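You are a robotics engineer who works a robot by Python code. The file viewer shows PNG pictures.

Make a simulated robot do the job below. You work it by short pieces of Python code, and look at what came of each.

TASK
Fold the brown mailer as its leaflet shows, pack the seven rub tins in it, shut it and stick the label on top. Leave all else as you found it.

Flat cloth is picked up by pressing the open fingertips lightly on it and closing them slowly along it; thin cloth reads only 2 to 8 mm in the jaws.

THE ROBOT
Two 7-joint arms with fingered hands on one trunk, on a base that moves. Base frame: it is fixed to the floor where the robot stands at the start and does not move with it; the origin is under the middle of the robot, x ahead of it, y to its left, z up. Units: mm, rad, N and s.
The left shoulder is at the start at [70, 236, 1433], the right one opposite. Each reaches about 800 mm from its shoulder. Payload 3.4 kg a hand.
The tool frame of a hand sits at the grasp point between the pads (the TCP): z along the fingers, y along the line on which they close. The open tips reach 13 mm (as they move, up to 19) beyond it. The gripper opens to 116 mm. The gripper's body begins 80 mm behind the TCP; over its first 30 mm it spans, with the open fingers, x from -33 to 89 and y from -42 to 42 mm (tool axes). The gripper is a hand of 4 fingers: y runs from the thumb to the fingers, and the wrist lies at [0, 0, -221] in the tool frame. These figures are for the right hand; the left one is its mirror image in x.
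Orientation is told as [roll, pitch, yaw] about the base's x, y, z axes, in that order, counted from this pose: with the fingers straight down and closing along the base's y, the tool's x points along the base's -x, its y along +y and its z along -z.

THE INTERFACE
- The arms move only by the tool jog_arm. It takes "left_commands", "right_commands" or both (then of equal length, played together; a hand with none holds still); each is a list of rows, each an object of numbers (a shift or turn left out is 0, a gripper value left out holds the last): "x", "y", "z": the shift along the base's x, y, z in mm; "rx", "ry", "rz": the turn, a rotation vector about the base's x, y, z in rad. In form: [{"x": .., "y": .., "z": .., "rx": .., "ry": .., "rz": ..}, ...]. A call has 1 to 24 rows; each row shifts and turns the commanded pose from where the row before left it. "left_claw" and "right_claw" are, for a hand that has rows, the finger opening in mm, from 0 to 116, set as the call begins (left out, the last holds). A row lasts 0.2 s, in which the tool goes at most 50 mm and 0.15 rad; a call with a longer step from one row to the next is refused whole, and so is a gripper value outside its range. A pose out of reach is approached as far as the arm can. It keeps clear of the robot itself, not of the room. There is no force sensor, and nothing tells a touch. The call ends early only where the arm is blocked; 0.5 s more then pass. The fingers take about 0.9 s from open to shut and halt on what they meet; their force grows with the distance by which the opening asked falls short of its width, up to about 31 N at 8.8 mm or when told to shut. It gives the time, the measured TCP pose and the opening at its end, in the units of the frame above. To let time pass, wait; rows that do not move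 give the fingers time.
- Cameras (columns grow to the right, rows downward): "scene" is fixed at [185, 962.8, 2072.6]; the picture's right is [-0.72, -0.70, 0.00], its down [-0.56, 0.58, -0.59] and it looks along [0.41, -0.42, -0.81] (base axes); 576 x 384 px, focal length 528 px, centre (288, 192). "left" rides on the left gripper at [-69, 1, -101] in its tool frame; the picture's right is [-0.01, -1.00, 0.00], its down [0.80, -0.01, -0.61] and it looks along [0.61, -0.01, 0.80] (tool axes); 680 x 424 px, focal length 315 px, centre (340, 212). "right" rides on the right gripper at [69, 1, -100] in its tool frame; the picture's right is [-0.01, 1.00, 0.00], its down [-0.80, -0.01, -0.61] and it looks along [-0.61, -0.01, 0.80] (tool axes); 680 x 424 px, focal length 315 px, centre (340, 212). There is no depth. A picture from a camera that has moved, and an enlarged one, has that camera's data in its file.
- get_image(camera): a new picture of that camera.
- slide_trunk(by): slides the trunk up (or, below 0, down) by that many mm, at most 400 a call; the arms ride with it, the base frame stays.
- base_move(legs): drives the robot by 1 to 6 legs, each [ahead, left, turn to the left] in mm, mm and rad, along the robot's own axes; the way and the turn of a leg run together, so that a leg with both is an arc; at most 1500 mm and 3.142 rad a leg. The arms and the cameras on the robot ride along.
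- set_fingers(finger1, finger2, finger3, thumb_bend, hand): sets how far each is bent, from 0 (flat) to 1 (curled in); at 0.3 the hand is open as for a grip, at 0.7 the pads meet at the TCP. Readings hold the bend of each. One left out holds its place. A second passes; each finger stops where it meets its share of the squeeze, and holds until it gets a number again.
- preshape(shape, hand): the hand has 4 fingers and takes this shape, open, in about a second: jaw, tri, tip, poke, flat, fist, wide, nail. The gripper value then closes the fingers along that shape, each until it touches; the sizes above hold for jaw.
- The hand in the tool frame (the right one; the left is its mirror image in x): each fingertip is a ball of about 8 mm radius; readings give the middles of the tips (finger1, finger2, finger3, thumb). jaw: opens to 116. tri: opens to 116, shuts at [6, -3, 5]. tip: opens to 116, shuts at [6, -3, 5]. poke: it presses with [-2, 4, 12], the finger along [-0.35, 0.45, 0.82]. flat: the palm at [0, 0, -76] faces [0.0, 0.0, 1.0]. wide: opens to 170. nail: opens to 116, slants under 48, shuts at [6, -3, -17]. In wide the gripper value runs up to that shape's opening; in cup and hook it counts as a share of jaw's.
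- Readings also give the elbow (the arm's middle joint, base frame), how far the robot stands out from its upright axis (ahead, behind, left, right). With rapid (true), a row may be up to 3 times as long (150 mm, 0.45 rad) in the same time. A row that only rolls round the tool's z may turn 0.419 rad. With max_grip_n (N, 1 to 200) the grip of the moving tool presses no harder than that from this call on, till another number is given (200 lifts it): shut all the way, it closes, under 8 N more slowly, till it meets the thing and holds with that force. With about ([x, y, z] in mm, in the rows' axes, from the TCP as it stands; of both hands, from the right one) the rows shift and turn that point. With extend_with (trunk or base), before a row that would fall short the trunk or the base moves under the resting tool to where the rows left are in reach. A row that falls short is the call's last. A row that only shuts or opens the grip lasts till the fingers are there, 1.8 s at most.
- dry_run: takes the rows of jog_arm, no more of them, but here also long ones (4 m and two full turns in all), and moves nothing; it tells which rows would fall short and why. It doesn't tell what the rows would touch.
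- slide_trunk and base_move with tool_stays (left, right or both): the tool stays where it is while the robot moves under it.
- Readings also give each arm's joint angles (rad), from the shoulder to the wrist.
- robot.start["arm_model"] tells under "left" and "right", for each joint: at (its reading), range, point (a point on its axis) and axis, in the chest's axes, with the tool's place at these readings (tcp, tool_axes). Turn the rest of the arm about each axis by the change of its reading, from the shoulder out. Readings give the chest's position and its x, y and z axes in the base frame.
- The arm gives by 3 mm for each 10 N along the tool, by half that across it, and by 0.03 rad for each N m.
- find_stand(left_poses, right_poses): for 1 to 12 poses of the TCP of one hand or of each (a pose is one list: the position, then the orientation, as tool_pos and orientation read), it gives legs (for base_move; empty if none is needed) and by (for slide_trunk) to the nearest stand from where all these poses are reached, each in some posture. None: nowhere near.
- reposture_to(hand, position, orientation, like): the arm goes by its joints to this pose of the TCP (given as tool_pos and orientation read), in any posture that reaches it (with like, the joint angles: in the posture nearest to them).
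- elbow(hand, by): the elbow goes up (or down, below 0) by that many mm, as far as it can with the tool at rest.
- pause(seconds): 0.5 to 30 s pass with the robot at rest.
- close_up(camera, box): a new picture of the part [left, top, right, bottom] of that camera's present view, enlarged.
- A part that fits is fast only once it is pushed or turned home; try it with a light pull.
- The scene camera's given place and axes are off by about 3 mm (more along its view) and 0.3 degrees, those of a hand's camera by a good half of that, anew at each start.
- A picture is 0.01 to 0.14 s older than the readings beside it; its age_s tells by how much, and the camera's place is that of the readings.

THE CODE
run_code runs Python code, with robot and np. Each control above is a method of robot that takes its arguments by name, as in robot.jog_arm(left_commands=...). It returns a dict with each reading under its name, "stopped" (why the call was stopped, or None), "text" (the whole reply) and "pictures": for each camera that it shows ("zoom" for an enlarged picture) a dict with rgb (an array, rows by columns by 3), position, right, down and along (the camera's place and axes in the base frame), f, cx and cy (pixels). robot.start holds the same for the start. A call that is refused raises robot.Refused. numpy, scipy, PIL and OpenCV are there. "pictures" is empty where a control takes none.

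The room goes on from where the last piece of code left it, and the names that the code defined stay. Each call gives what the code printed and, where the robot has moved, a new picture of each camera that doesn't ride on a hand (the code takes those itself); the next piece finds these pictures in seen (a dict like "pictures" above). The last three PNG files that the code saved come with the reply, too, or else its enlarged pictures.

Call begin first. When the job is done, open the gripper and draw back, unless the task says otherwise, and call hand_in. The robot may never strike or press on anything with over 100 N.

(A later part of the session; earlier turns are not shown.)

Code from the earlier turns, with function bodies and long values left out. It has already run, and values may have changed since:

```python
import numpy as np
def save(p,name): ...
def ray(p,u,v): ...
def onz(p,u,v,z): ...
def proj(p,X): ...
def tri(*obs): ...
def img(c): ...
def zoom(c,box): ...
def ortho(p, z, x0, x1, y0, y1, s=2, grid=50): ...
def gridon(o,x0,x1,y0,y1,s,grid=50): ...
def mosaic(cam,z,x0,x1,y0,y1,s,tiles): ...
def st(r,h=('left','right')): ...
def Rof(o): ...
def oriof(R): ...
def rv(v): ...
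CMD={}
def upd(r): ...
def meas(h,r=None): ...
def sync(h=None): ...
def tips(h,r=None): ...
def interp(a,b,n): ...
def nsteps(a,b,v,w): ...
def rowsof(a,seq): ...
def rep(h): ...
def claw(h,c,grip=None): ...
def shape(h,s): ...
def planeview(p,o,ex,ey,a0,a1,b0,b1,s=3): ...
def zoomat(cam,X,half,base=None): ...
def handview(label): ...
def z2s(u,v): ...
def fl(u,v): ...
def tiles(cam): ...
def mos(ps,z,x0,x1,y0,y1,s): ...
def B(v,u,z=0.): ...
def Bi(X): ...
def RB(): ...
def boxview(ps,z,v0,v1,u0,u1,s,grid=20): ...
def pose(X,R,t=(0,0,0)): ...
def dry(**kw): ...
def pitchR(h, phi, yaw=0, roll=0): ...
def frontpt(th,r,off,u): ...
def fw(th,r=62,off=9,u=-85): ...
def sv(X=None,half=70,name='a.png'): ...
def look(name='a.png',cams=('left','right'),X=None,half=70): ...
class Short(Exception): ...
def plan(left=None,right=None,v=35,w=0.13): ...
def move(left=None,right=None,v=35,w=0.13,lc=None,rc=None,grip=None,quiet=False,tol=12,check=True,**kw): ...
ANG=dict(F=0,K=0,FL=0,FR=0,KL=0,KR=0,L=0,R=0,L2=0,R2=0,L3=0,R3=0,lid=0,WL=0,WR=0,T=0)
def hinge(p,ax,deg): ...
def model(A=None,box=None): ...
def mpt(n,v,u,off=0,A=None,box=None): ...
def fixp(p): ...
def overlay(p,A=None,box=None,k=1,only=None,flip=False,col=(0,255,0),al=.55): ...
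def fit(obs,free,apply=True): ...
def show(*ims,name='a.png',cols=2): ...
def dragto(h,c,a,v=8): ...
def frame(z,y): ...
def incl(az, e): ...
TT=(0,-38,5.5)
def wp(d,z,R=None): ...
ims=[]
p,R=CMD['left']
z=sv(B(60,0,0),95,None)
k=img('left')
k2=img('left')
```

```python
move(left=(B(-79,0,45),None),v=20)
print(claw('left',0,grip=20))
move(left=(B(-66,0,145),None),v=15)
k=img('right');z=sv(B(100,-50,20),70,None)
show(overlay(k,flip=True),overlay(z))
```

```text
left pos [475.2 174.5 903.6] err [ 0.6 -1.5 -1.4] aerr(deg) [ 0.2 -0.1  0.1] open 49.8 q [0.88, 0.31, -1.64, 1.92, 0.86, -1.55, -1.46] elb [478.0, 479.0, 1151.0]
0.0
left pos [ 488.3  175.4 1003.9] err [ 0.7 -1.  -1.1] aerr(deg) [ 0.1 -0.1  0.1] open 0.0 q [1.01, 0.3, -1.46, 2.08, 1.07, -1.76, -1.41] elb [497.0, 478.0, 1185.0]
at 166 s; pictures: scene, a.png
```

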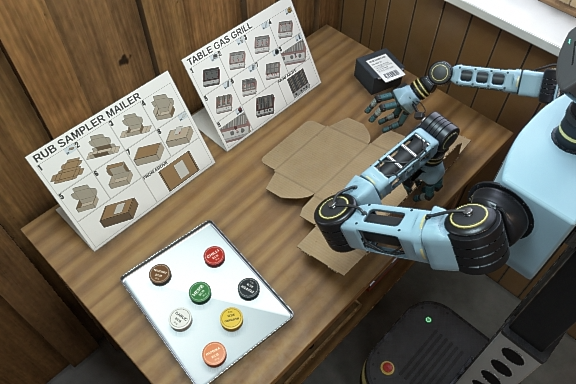

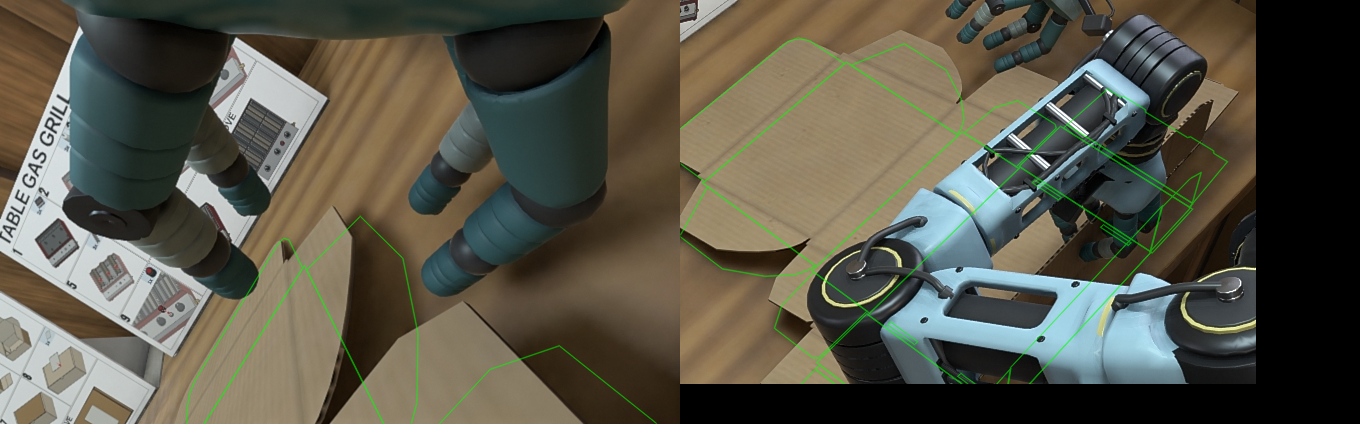

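```python
for a,b in [((352,237),(945-680,52)),((335,207),(903-680,31)),((465,301),(1056-680,85))]:
    X,e=tri((k,680-a[0],424-a[1]),(fixp(z),*b));print(Bi(X),e)
print([Bi(t) for t in tips('right')])
def Ru(deg): return rv(-RB()[:,1]*np.radians(deg))   # turn like the back wall
def lidpose(th,r=158,u=-160,lag=0.7,R0=None,off=9):
    t=np.radians(th);R=Ru(th*lag)@(incl(72,33) if R0 is None else R0)
    X=B(82.5+r*np.cos(t)+off*np.sin(t),u,1+r*np.sin(t)-off*np.cos(t))
    n=RB()@np.array([-np.sin(t),0,np.cos(t)])
    # shift so that the foremost of the two lower tips is the one that touches
    X=X-n*abs(19*R[:,0]@n)
    return pose(X,R,TT)
Ra=incl(72,33)
A0=pose(B(232,-215,30),Ra,TT);A1=pose(B(235,-210,11),Ra,TT);A2=pose(B(243,-160,11),Ra,TT)
dry(right=[A0,A1,A2]+[lidpose(t) for t in (15,30,45,60,75,90,105,120,130)])
```

```text
[ 231.3 -181.6   34.8] [2.7, 2.7]
[ 289.9 -182.7   22.6] [0.1, 0.1]
[ 116.  -204.4   68.2] [18.5, 18.5]
[array([ 192.3, -161.5,   98.6]), array([ 223.7, -182. ,   98.3]), array([ 196.5, -223.1,   39.2]), array([ 166.1, -200.8,   40.4])]
right hand would fall short: row 11, 12 (row 11: the arm would meet the robot's body; short by 17.0 mm and 0.07 rad; another posture of the arm reaches the last pose; with extend_with the robot looks for a place from which the rows are in reach)
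right fingertips at the last pose, as now bent (base frame): [[489.0, 61.0, 988.0], [489.0, 50.0, 1025.0], [554.0, 12.0, 1013.0], [553.0, 24.0, 978.0]]
at 166 s; pictures: scene
```

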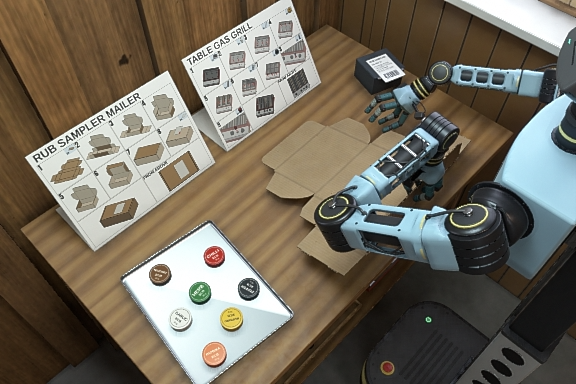

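```python
move(right=[A0,A1],v=15);move(right=A2,v=10)
k=img('right')
move(left=(B(-79,0,46),None),v=12)
k2=img('right');z=sv(B(100,-50,20),70,None)
show(overlay(k,flip=True),overlay(k2,flip=True),overlay(z))
```

```text
right pos [798.8 -10.  904.9] err [ 0.4  0.5 -1. ] aerr(deg) [0.2 0.1 0. ] open 59.5 q [0.86, 0.36, -0.66, 0.36, 1.87, -1.23, -1.87] elb [481.0, -131.0, 1170.0]
right pos [803.3  40.1 906. ] err [-1.8  0.4  0.1] aerr(deg) [ 0.1 -0.  -0. ] open 59.5 q [0.79, 0.35, -0.67, 0.56, 1.82, -1.13, -1.72] elb [472.0, -125.0, 1151.0]
left pos [476.8 174.6 904.8] err [ 2.2 -1.4 -1.2] aerr(deg) [-0.2 -0.1  0.2] open 0.0 q [0.89, 0.31, -1.64, 1.93, 0.86, -1.55, -1.46] elb [476.0, 478.0, 1148.0]
at 173 s; pictures: scene, a.png
```

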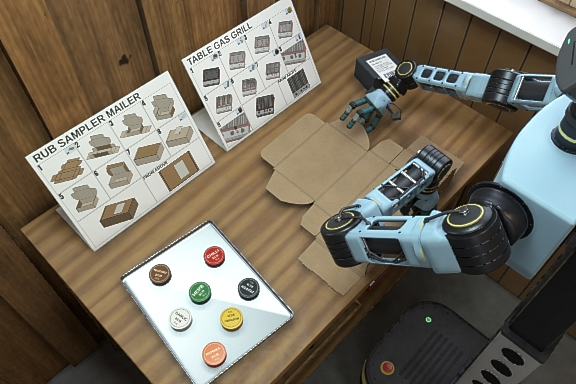

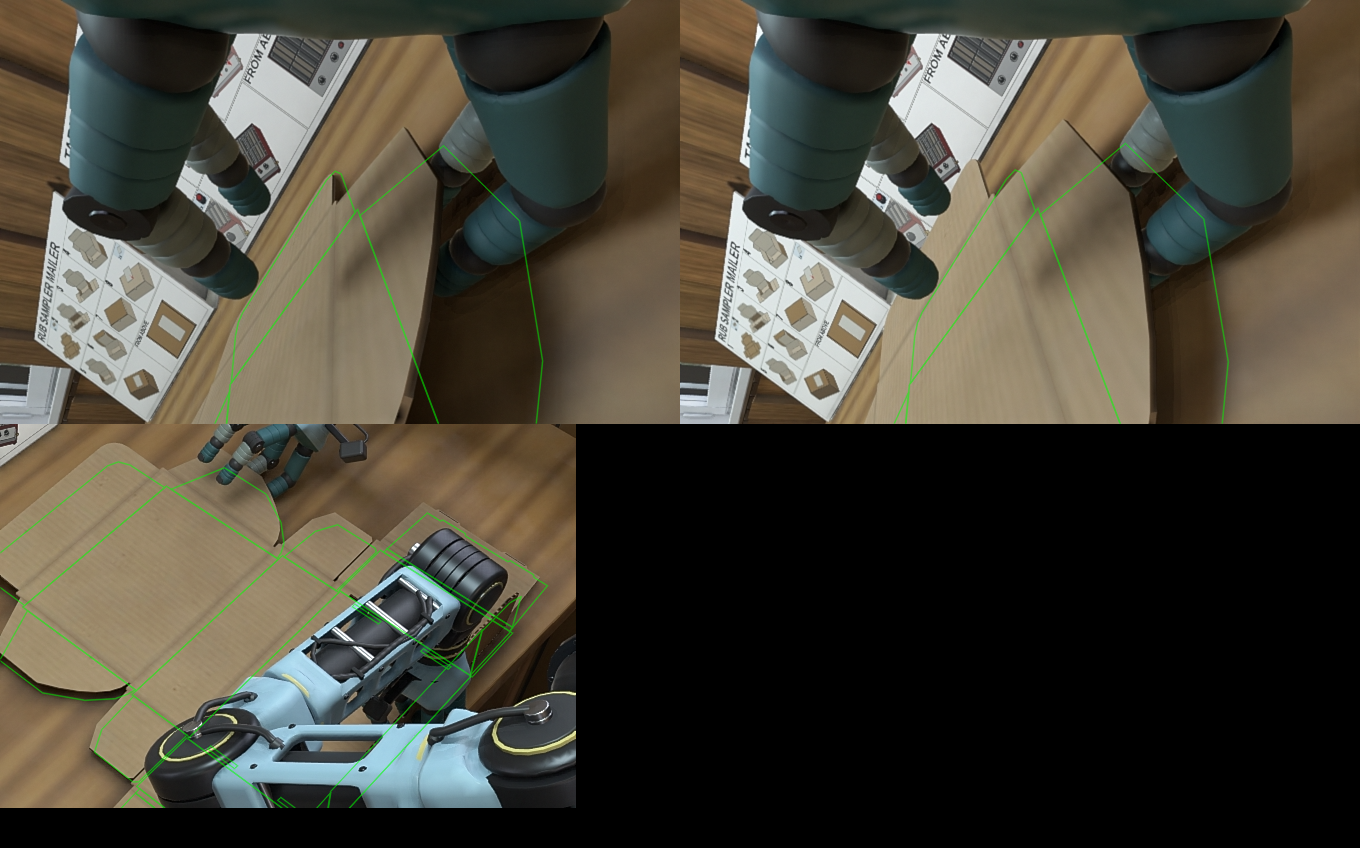

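```python
claw('left',50,grip=200)
move(left=(B(-79,0,105),None))
move(left=(B(-25,0,110),pitchR('left',0)),lc=116)
move(left=(B(-25,-10,25),None));move(left=(B(-25,-10,8),None),v=6)
k=img('left');z=sv(B(60,0,0),95,None)
show(overlay(z,k=2),overlay(k,flip=True,k=1.5),cols=1)
```

```text
left pos [476.7 175.3 963.8] err [ 2.1 -0.7 -1.2] aerr(deg) [-0.1 -0.1  0.2] open 49.7 q [0.96, 0.31, -1.55, 2.05, 0.96, -1.68, -1.41] elb [490.0, 480.0, 1166.0]
left pos [529.4 176.  968.5] err [ 0.8 -1.4 -1.5] aerr(deg) [-0.1 -0.1  0.1] open 114.6 q [0.79, 0.28, -1.29, 1.91, 0.85, -1.81, -0.1] elb [467.0, 473.0, 1137.0]
left pos [531.9 166.7 882.4] err [ 3.  -0.7 -2.6] aerr(deg) [ 0.1 -0.1  0. ] open 114.6 q [0.7, 0.24, -1.4, 1.7, 0.73, -1.6, -0.18] elb [446.0, 460.0, 1120.0]
left pos [532.2 166.5 872.2] err [ 3.3 -0.9  4.2] aerr(deg) [-0.2 -0.2  0. ] open 115.4 q [0.69, 0.24, -1.4, 1.66, 0.72, -1.57, -0.19] elb [444.0, 461.0, 1121.0]
at 180 s; pictures: scene, a.png
```

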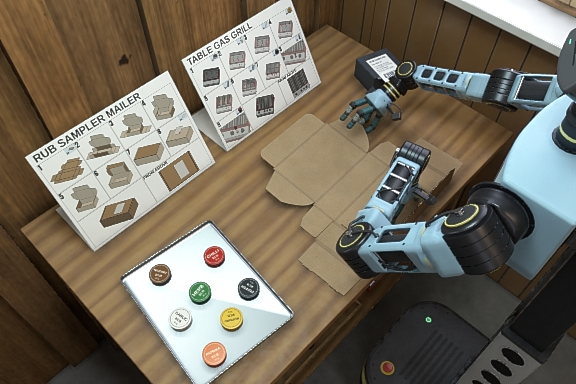

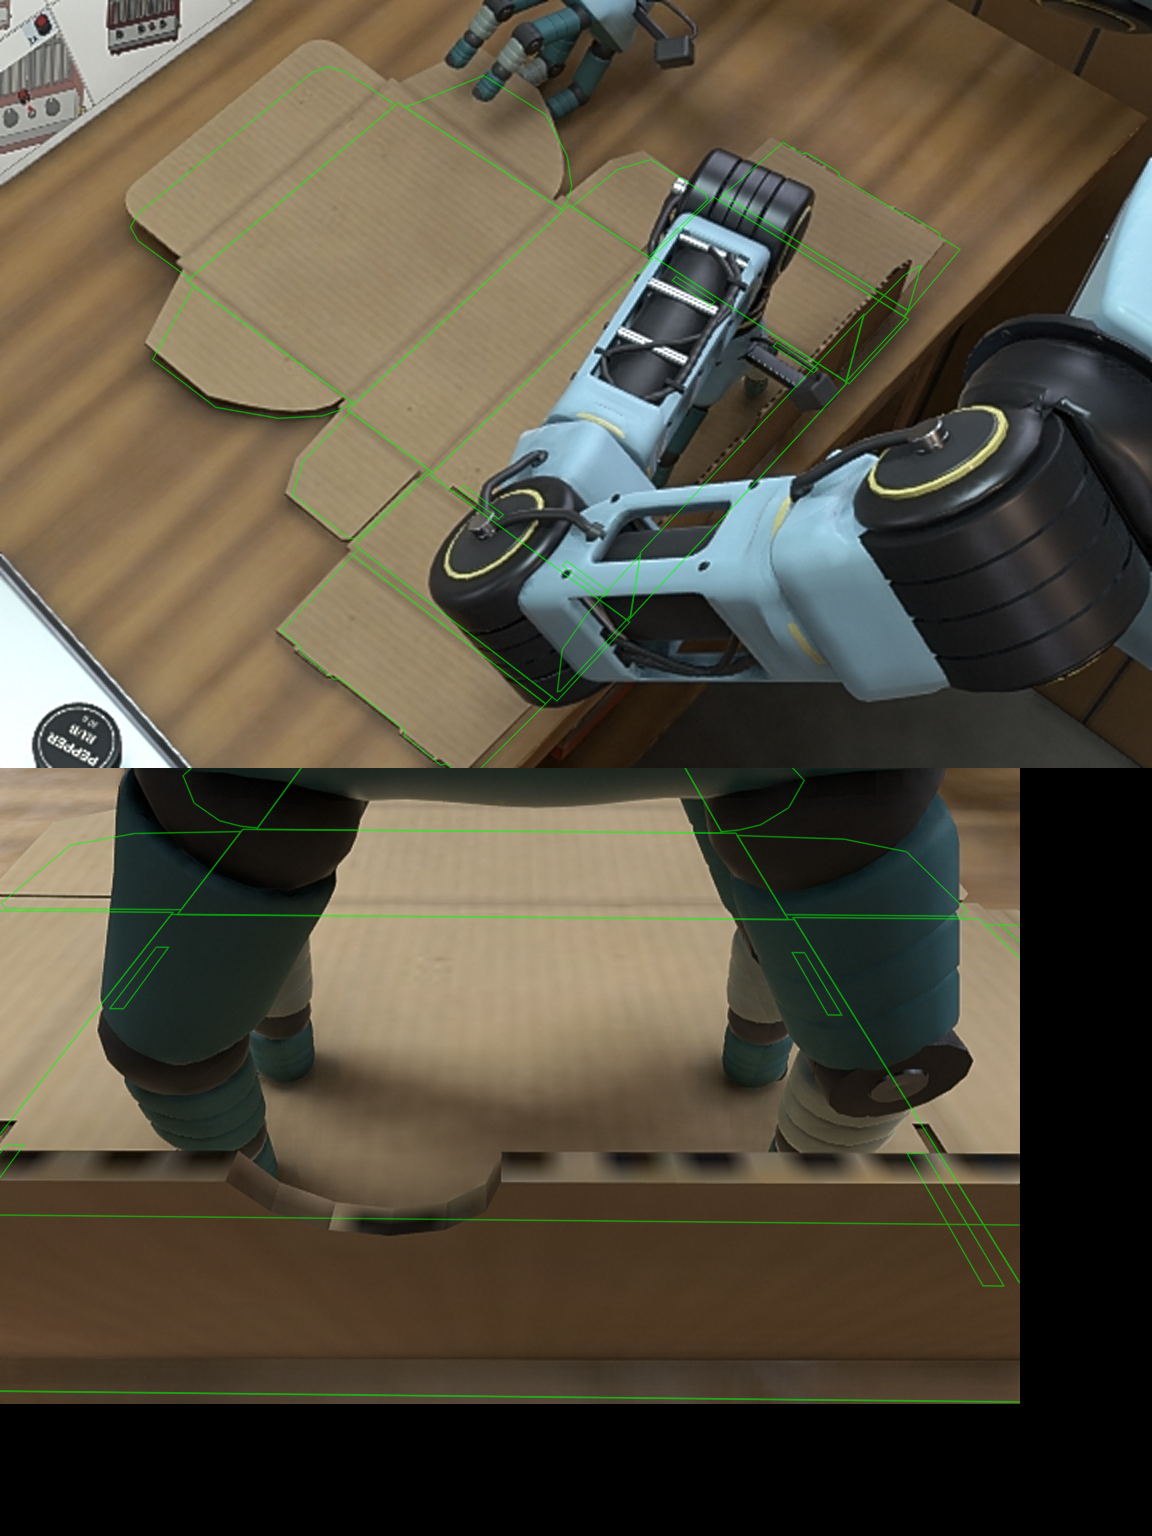

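```python
fit([(z,(948/2,240/2),'R3',(-77,-285)),(z,(770/2,139/2),'R3',(77,-285)),(z,(276/2,629/2),'L3',(77,285)),(z,(349/2,547/2),'L',(84,204.5))],['x','y','a'])
p,R=CMD['left'];move(left=(p-[0,0,2],R),quiet=True)
move(right=[lidpose(t,u=-157) for t in (15,30,45,60)],v=12)
k=img('right');z=sv(B(60,0,60),95,None)
show(overlay(z,dict(K=50,lid=10,WR=10),k=2),overlay(k,dict(K=50,lid=10,WR=10),flip=True,k=1.5),cols=1)
```

```text
{'x': np.float64(559.7), 'y': np.float64(179.3), 'a': np.float64(2.3)} res mm [-0.2  1.4  0.1 -1.4  0.3  1.5 -0.2 -1.5]
right pos [ 718.3   43.1 1020.4] err [-1.5 -0.8  0.6] aerr(deg) [-0.4 -0.1  0. ] open 59.3 q [0.08, 0.73, -0.36, 1.69, 1.98, -0.66, -2.09] elb [310.0, -221.0, 1114.0]
at 185 s; pictures: scene, a.png
```

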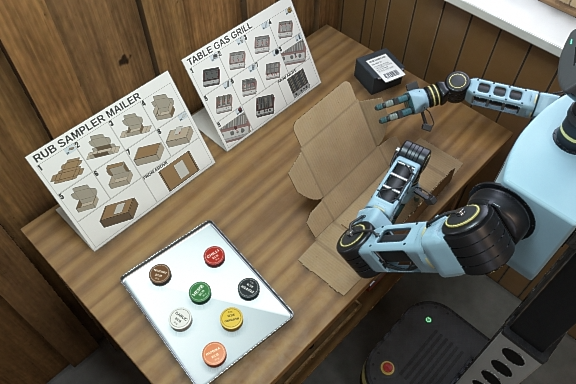

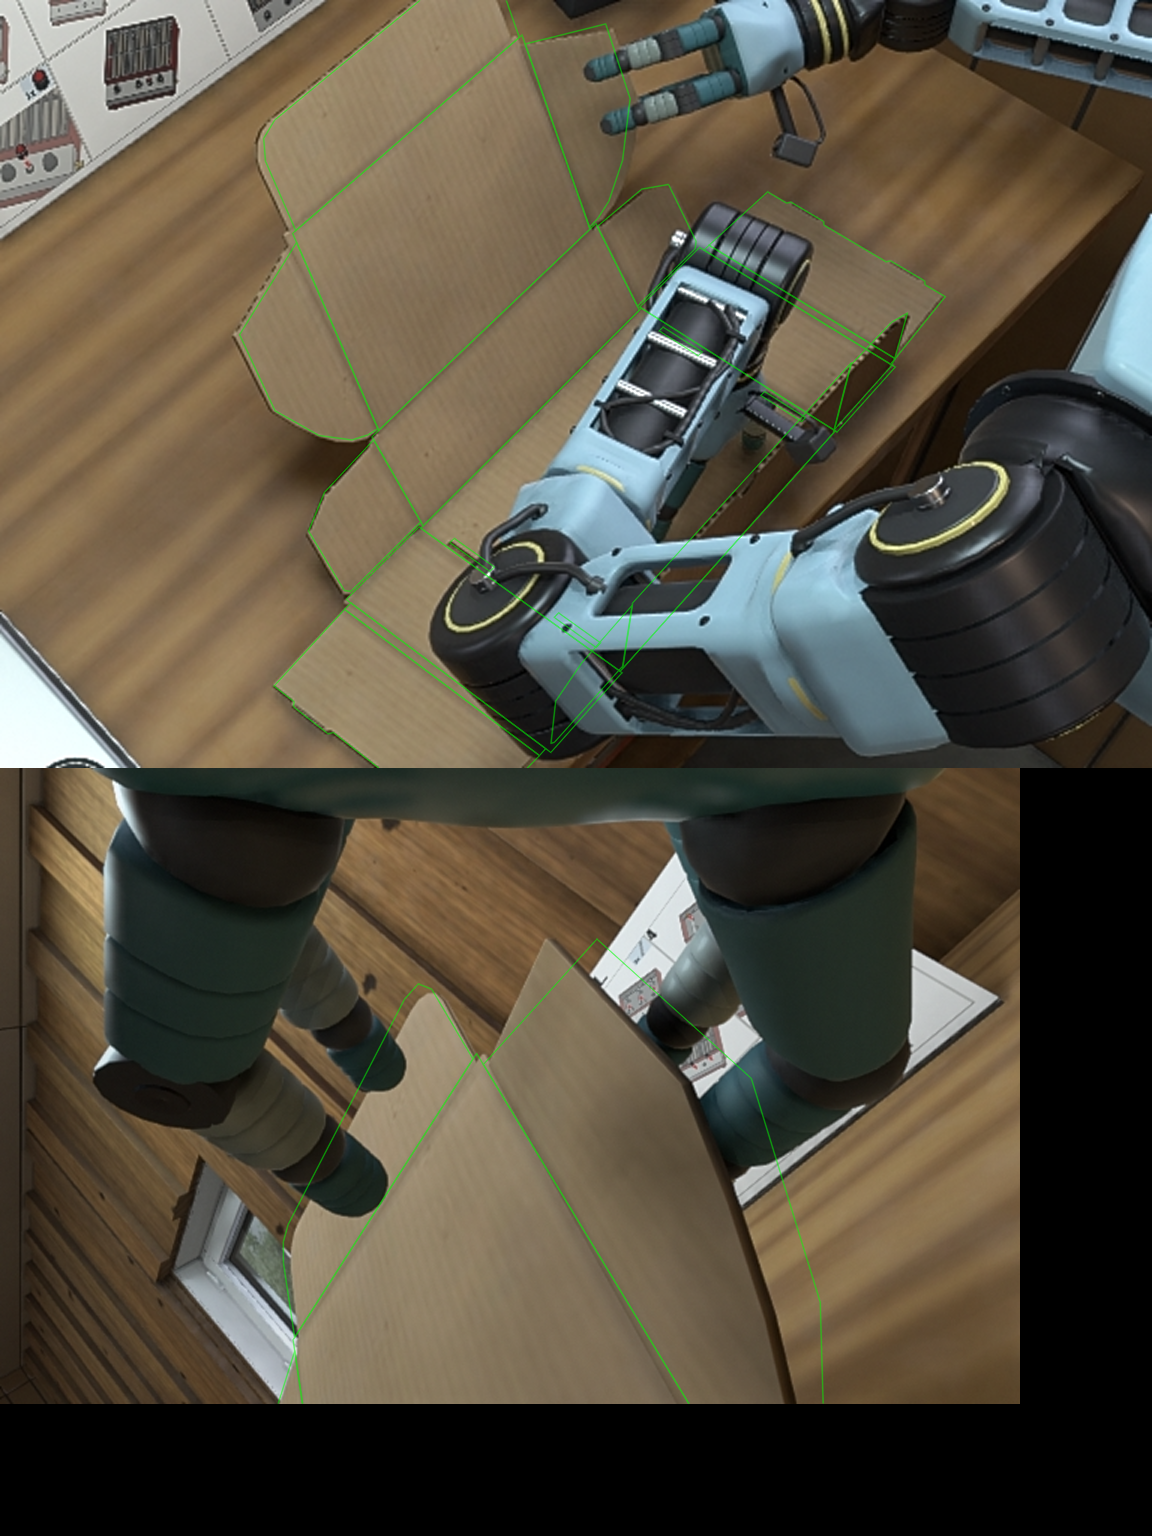

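```python
ANG.update(K=50,lid=10,WR=22)
move(right=[lidpose(t,u=-150,lag=0.65) for t in (65,80,95,103)],v=10)
upd(robot.pause(seconds=8))
k=img('right');z=sv(B(60,0,90),95,None)
A=dict(K=90,lid=10,WR=25)
show(overlay(z,A,k=2),overlay(k,A,flip=True,k=1.5),cols=1)
```

```text
right pos [ 600.8   45.9 1038.2] err [-0.2 -0.2  0.6] aerr(deg) [-0.4 -0.2 -0.3] open 59.6 q [-0.5, 0.5, 0.0, 1.98, 2.17, -0.78, -2.84] elb [176.0, -183.0, 1097.0]
at 196 s; pictures: scene, a.png
```

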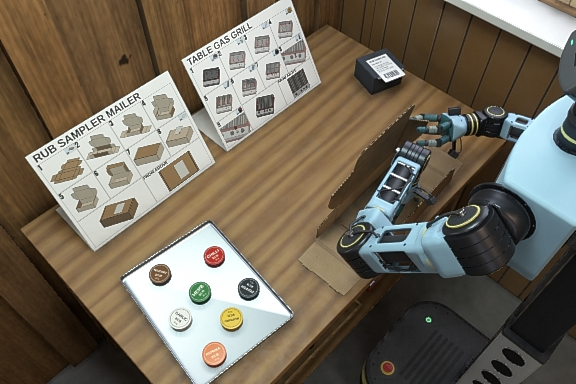

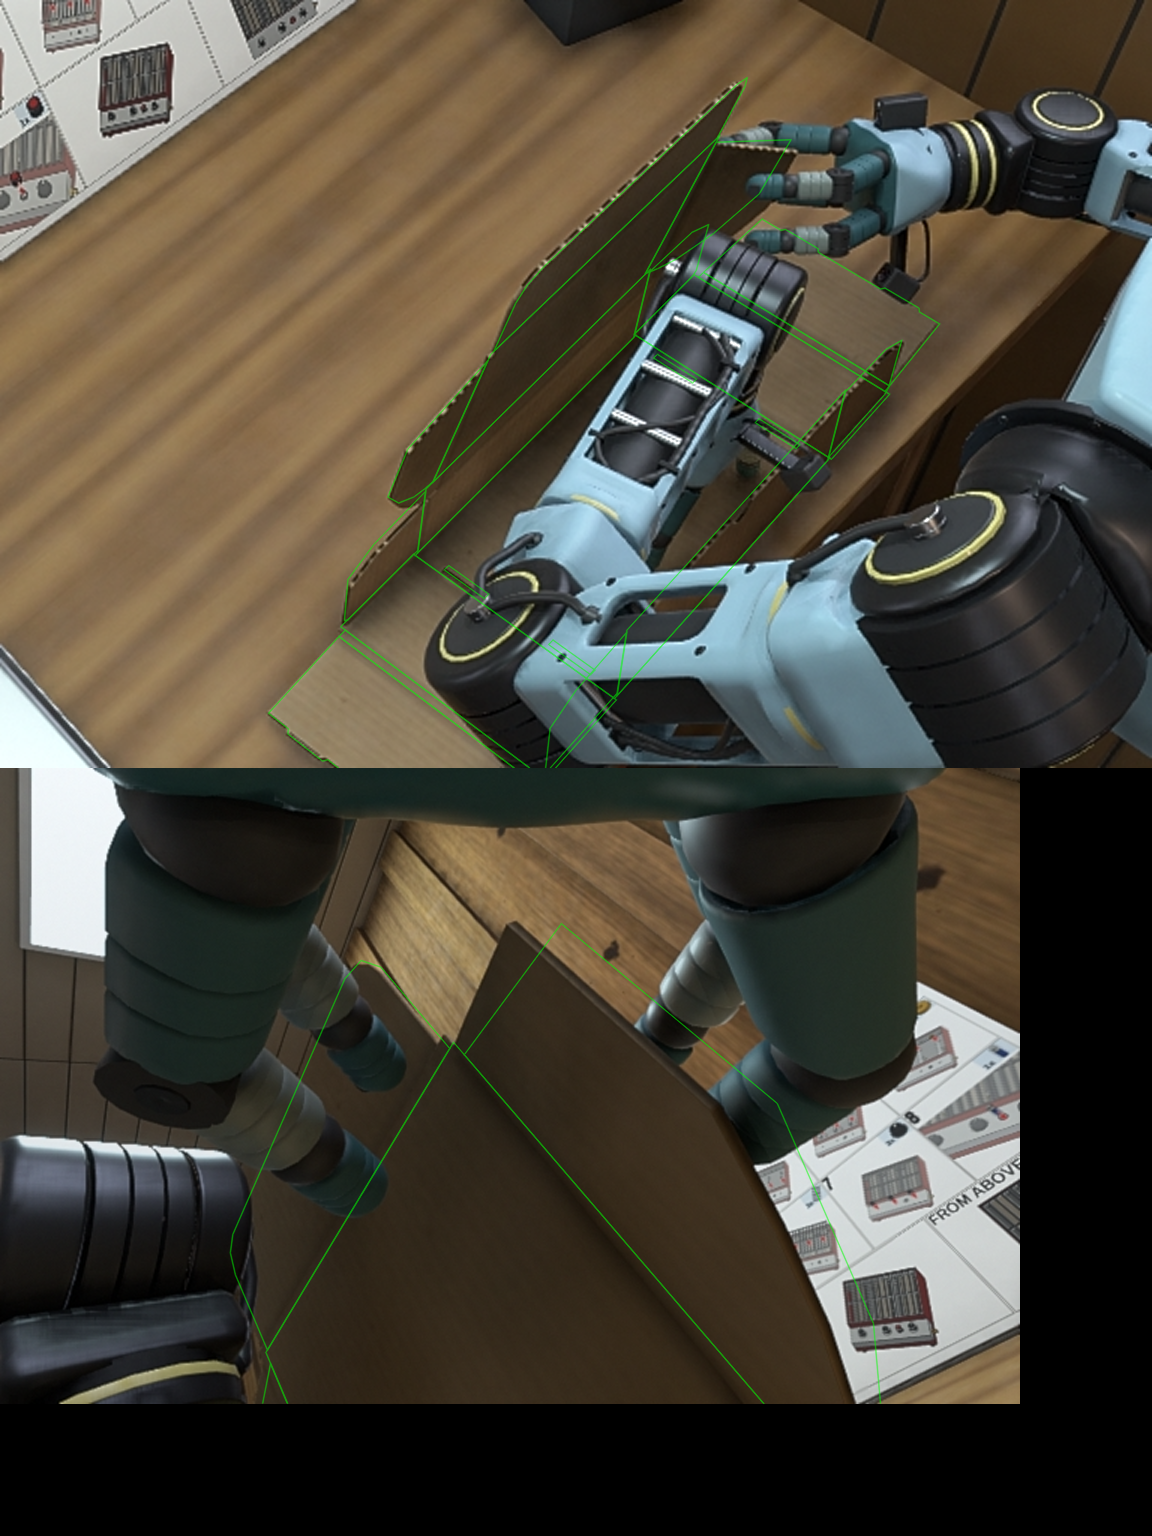

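```python
move(right=[lidpose(t,u=-153,lag=0.65) for t in (90,75,62)],v=10)
p,R=CMD['right'];move(right=(p+RB()@[-5,-90,10],R))
p,R=CMD['left'];move(left=[(p+[0,0,30],R),(B(-25,60,110),None),(B(0,255,110),pitchR('left',0,-90))])
k=img('right');z=sv(B(60,0,90),95,None)
A=dict(K=62,lid=0,WR=15)
show(overlay(z,A,k=2),overlay(k,A,flip=True,k=1.5),cols=1)
```

```text
right pos [ 717.4   49.  1023.7] err [0.5 1.2 0.8] aerr(deg) [-0.2 -0.2 -0. ] open 60.5 q [0.11, 0.76, -0.4, 1.71, 1.97, -0.64, -2.03] elb [316.0, -229.0, 1121.0]
right pos [ 714.3  -43.9 1031.9] err [-1.2 -1.5 -1. ] aerr(deg) [-0.2 -0.2 -0. ] open 60.5 q [0.02, 0.84, -0.2, 1.61, 2.15, -0.85, -2.17] elb [301.0, -248.0, 1136.0]
left pos [551.8 434.7 970.1] err [2.2 0.6 0.1] aerr(deg) [-0.2 -0.1 -0. ] open 116.0 q [0.86, 1.22, -1.28, 2.22, 1.15, -1.41, -2.1] elb [368.0, 673.0, 1249.0]
at 205 s; pictures: scene, a.png
```

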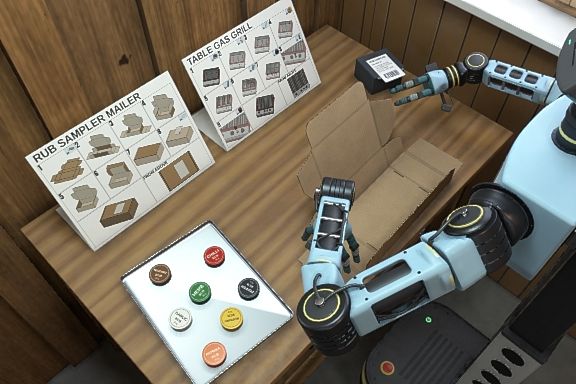

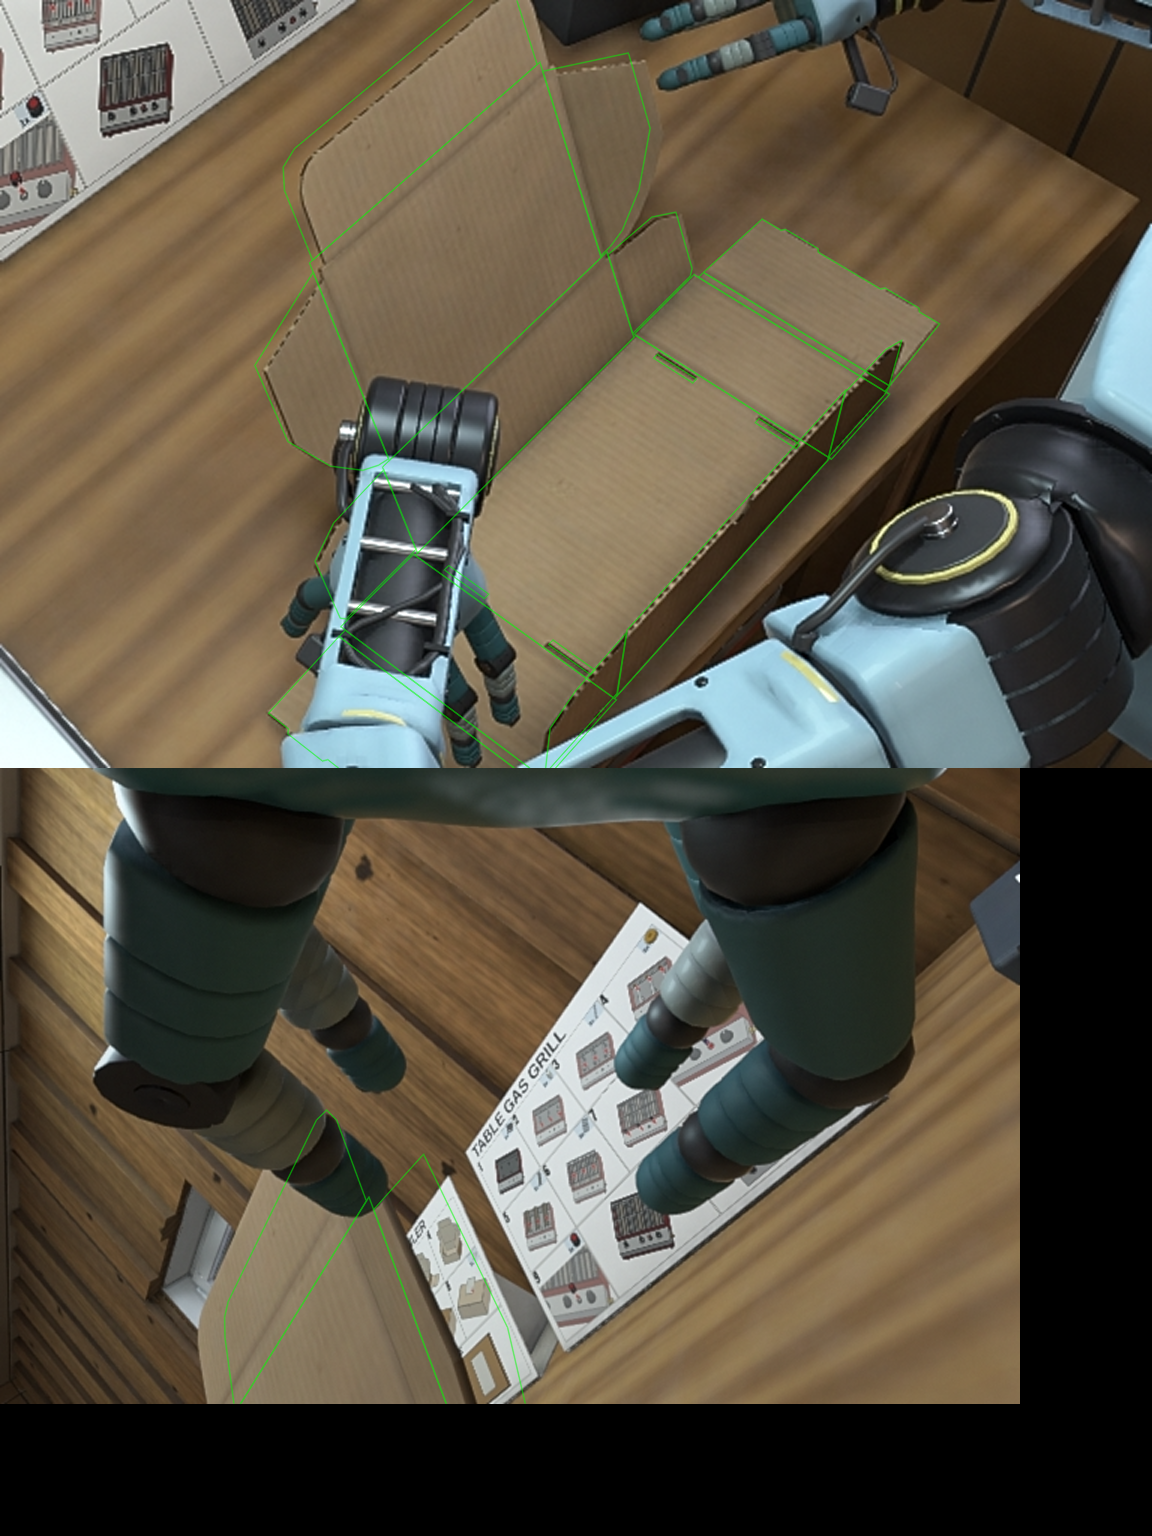

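```python
ANG.update(K=64,lid=1.5,WR=25)
move(left=(B(0,255,25),None));move(left=(B(0,255,7),None),v=6)
Rk=frame([np.cos(np.radians(15))*np.cos(np.radians(82)),np.cos(np.radians(15))*np.sin(np.radians(82)),-np.sin(np.radians(15))],[1,0,0])
TF=(0,38,5.5)
def lp2(th,r=150,u=-106,off=9,lag=0.7):
    t=np.radians(th);R=Ru((th-90)*lag)@Rk
    X=B(82.5+r*np.cos(t)+off*np.sin(t),u,1+r*np.sin(t)-off*np.cos(t))
    n=RB()@np.array([-np.sin(t),0,np.cos(t)])
    X=X-n*abs(19*R[:,0]@n)
    return pose(X,R,TF)
Q0=lp2(62,u=-225,off=14);Q1=lp2(62,off=14)
mid=(B(130,-230,170),incl(75,20))
dry(right=[mid,Q0,Q1]+[lp2(t) for t in (75,90,105,120,130)])
```

```text
left pos [549.9 434.  884.8] err [ 0.3 -0.1 -0.2] aerr(deg) [ 0.1  0.  -0. ] open 116.0 q [0.77, 1.11, -1.41, 2.03, 0.99, -1.24, -2.11] elb [373.0, 657.0, 1222.0]
left pos [551.  432.6 873.4] err [ 1.4 -1.5  6.4] aerr(deg) [ 0.  -0.1 -0. ] open 116.1 q [0.75, 1.09, -1.41, 1.98, 0.97, -1.21, -2.12] elb [377.0, 652.0, 1215.0]
every row is in reach
right fingertips at the last pose, as now bent (base frame): [[551.0, 77.0, 1001.0], [568.0, 68.0, 969.0], [503.0, 76.0, 931.0], [485.0, 85.0, 963.0]]
at 207 s; pictures: scene
```

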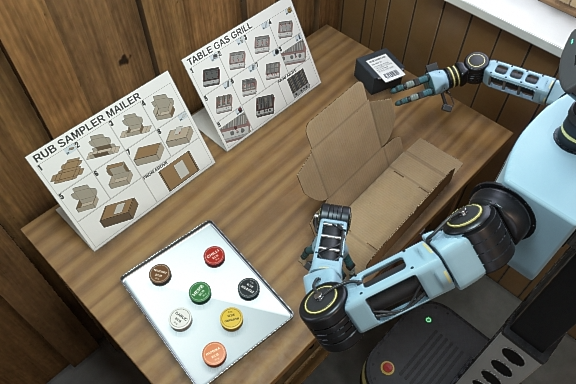

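```python
Q0=lp2(63,r=168,u=-225,off=14);Q1=lp2(63,r=168,off=14)
move(right=[mid,Q0]);move(right=Q1,v=15)
k0=img('right')
move(right=[lp2(t,r=168) for t in (70,80,90,100,108,115)],v=10)
k=img('right');z=sv(B(20,0,90),85,None);kl=img('left')
A=dict(K=105,lid=16,WR=25)
show(overlay(z,A),overlay(k0,flip=True),overlay(k,A,flip=True),overlay(kl,A,flip=True))
```

```text
right pos [ 705.8  -38.4 1017.5] err [-0.1  2.   1.8] aerr(deg) [ 0.2 -0.3  0. ] open 60.5 q [0.69, 0.78, -0.78, 0.96, 2.33, -1.48, 0.05] elb [414.0, -228.0, 1173.0]
right pos [ 699.9   80.2 1015.6] err [-1.2  1.7 -0.1] aerr(deg) [ 0.2 -0.3  0.1] open 60.5 q [0.63, 0.7, -0.83, 1.25, 2.26, -1.18, 0.21] elb [414.0, -209.0, 1156.0]
right pos [ 549.2   74.6 1007.3] err [0.  2.1 0.7] aerr(deg) [ 0.1  0.1 -0.1] open 60.5 q [-0.15, 1.06, -0.52, 1.94, 2.44, -0.77, -0.63] elb [270.0, -284.0, 1176.0]
at 219 s; pictures: scene, a.png
```

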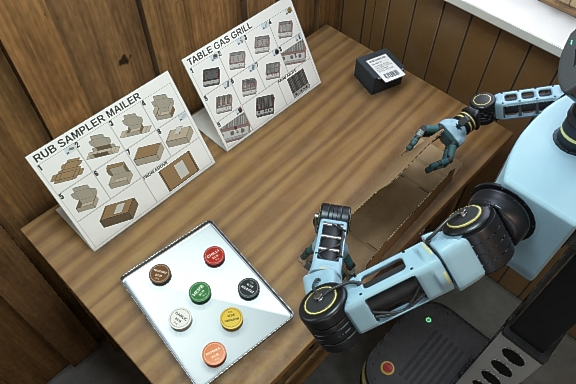

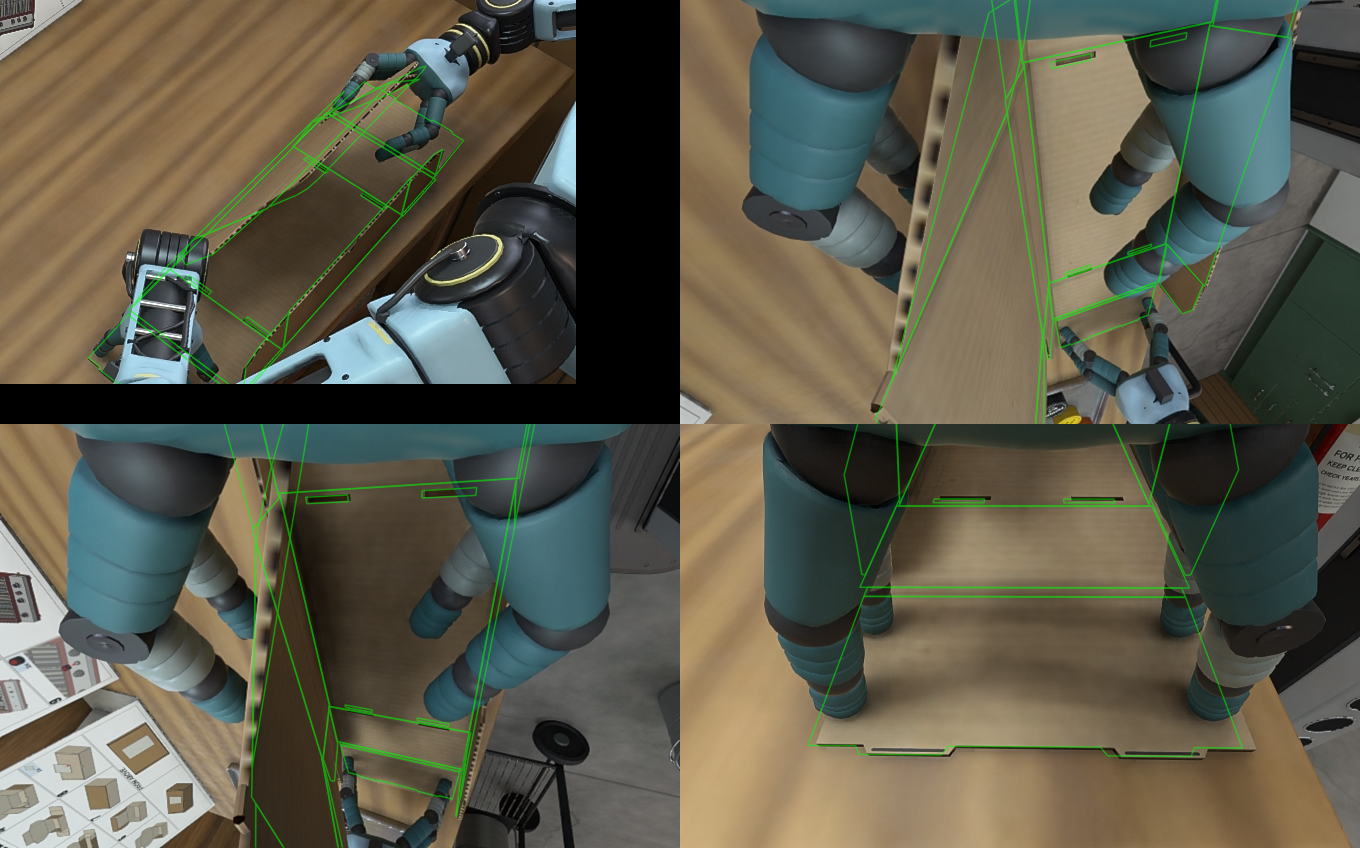

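```python
move(right=[lp2(t,r=168) for t in (120,)],v=8)
upd(robot.pause(seconds=10))
k0=img('right')
move(right=[lp2(t,r=168) for t in (110,100,90,80)],v=8)
k=img('right');z=sv(B(20,0,90),85,None);kl=img('left')
A=dict(K=90,lid=3,WR=25)
show(overlay(z,A),overlay(k0,dict(K=111,lid=17),flip=True),overlay(k,A,flip=True),overlay(kl,A,flip=True))
show(overlay(sv(B(60,60,120),50,None),A,k=2),name='b.png')
```

```text
right pos [536.7  75.  998.7] err [-0.2  3.  -0.1] aerr(deg) [-0.1 -0.2 -0.2] open 60.7 q [-0.23, 1.05, -0.47, 1.95, 2.45, -0.76, -0.75] elb [256.0, -280.0, 1172.0]
right pos [ 646.5   78.1 1030.2] err [-0.8  1.7  0.7] aerr(deg) [ 0.4 -0.2  0.1] open 60.6 q [0.41, 0.9, -0.76, 1.61, 2.31, -1.0, 0.04] elb [359.0, -250.0, 1162.0]
at 233 s; pictures: scene, a.png, b.png
```

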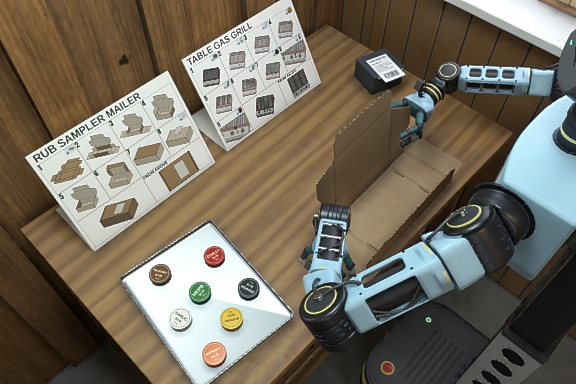

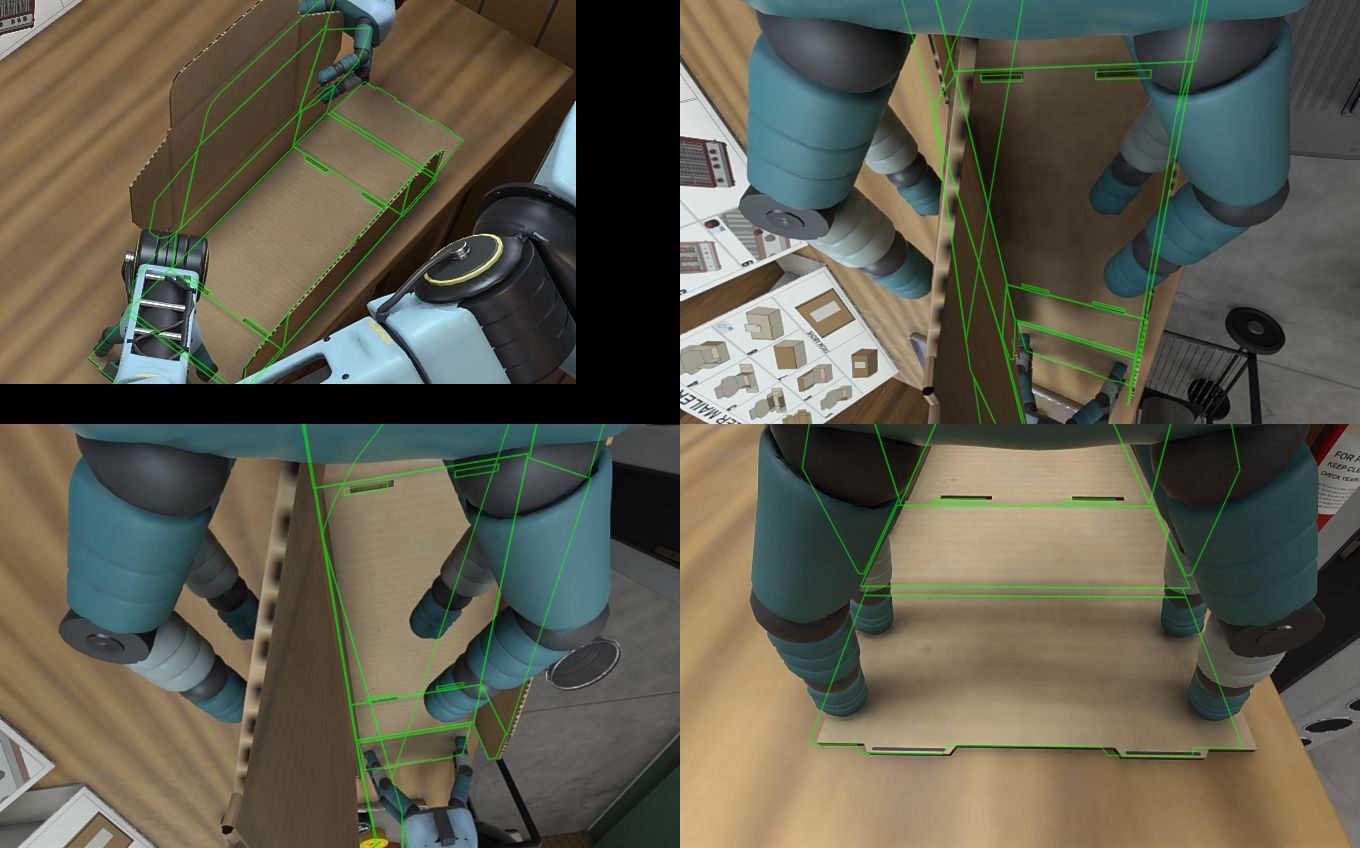

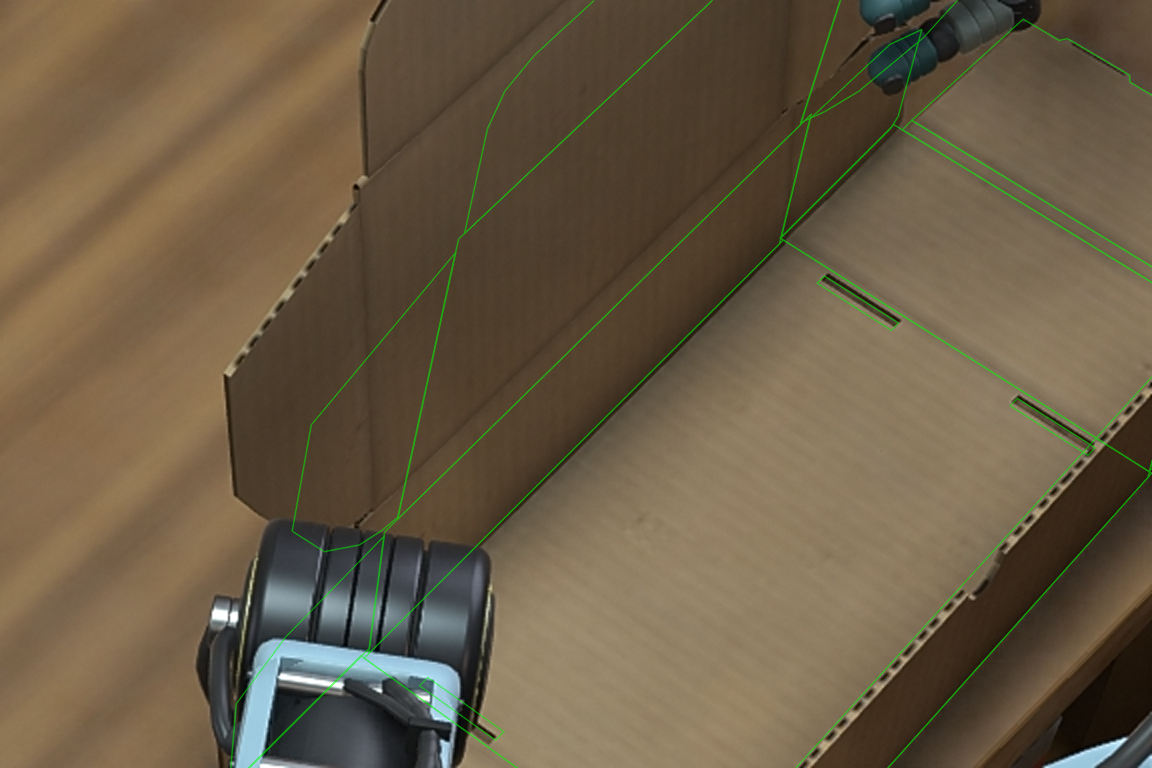

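```python
move(right=[lp2(70,r=168)],v=8)
z=sv(B(60,60,120),50,None);show(overlay(z,dict(K=78,lid=2),k=2),name='b.png')
show(overlay(k0,dict(K=111,lid=17),flip=True,k=2))
```

```text
right pos [ 675.4   79.5 1025.5] err [-1.5  1.9  1. ] aerr(deg) [ 0.3 -0.2  0.1] open 60.6 q [0.54, 0.8, -0.81, 1.44, 2.28, -1.1, 0.16] elb [387.0, -232.0, 1157.0]
at 235 s; pictures: scene, b.png, a.png
```

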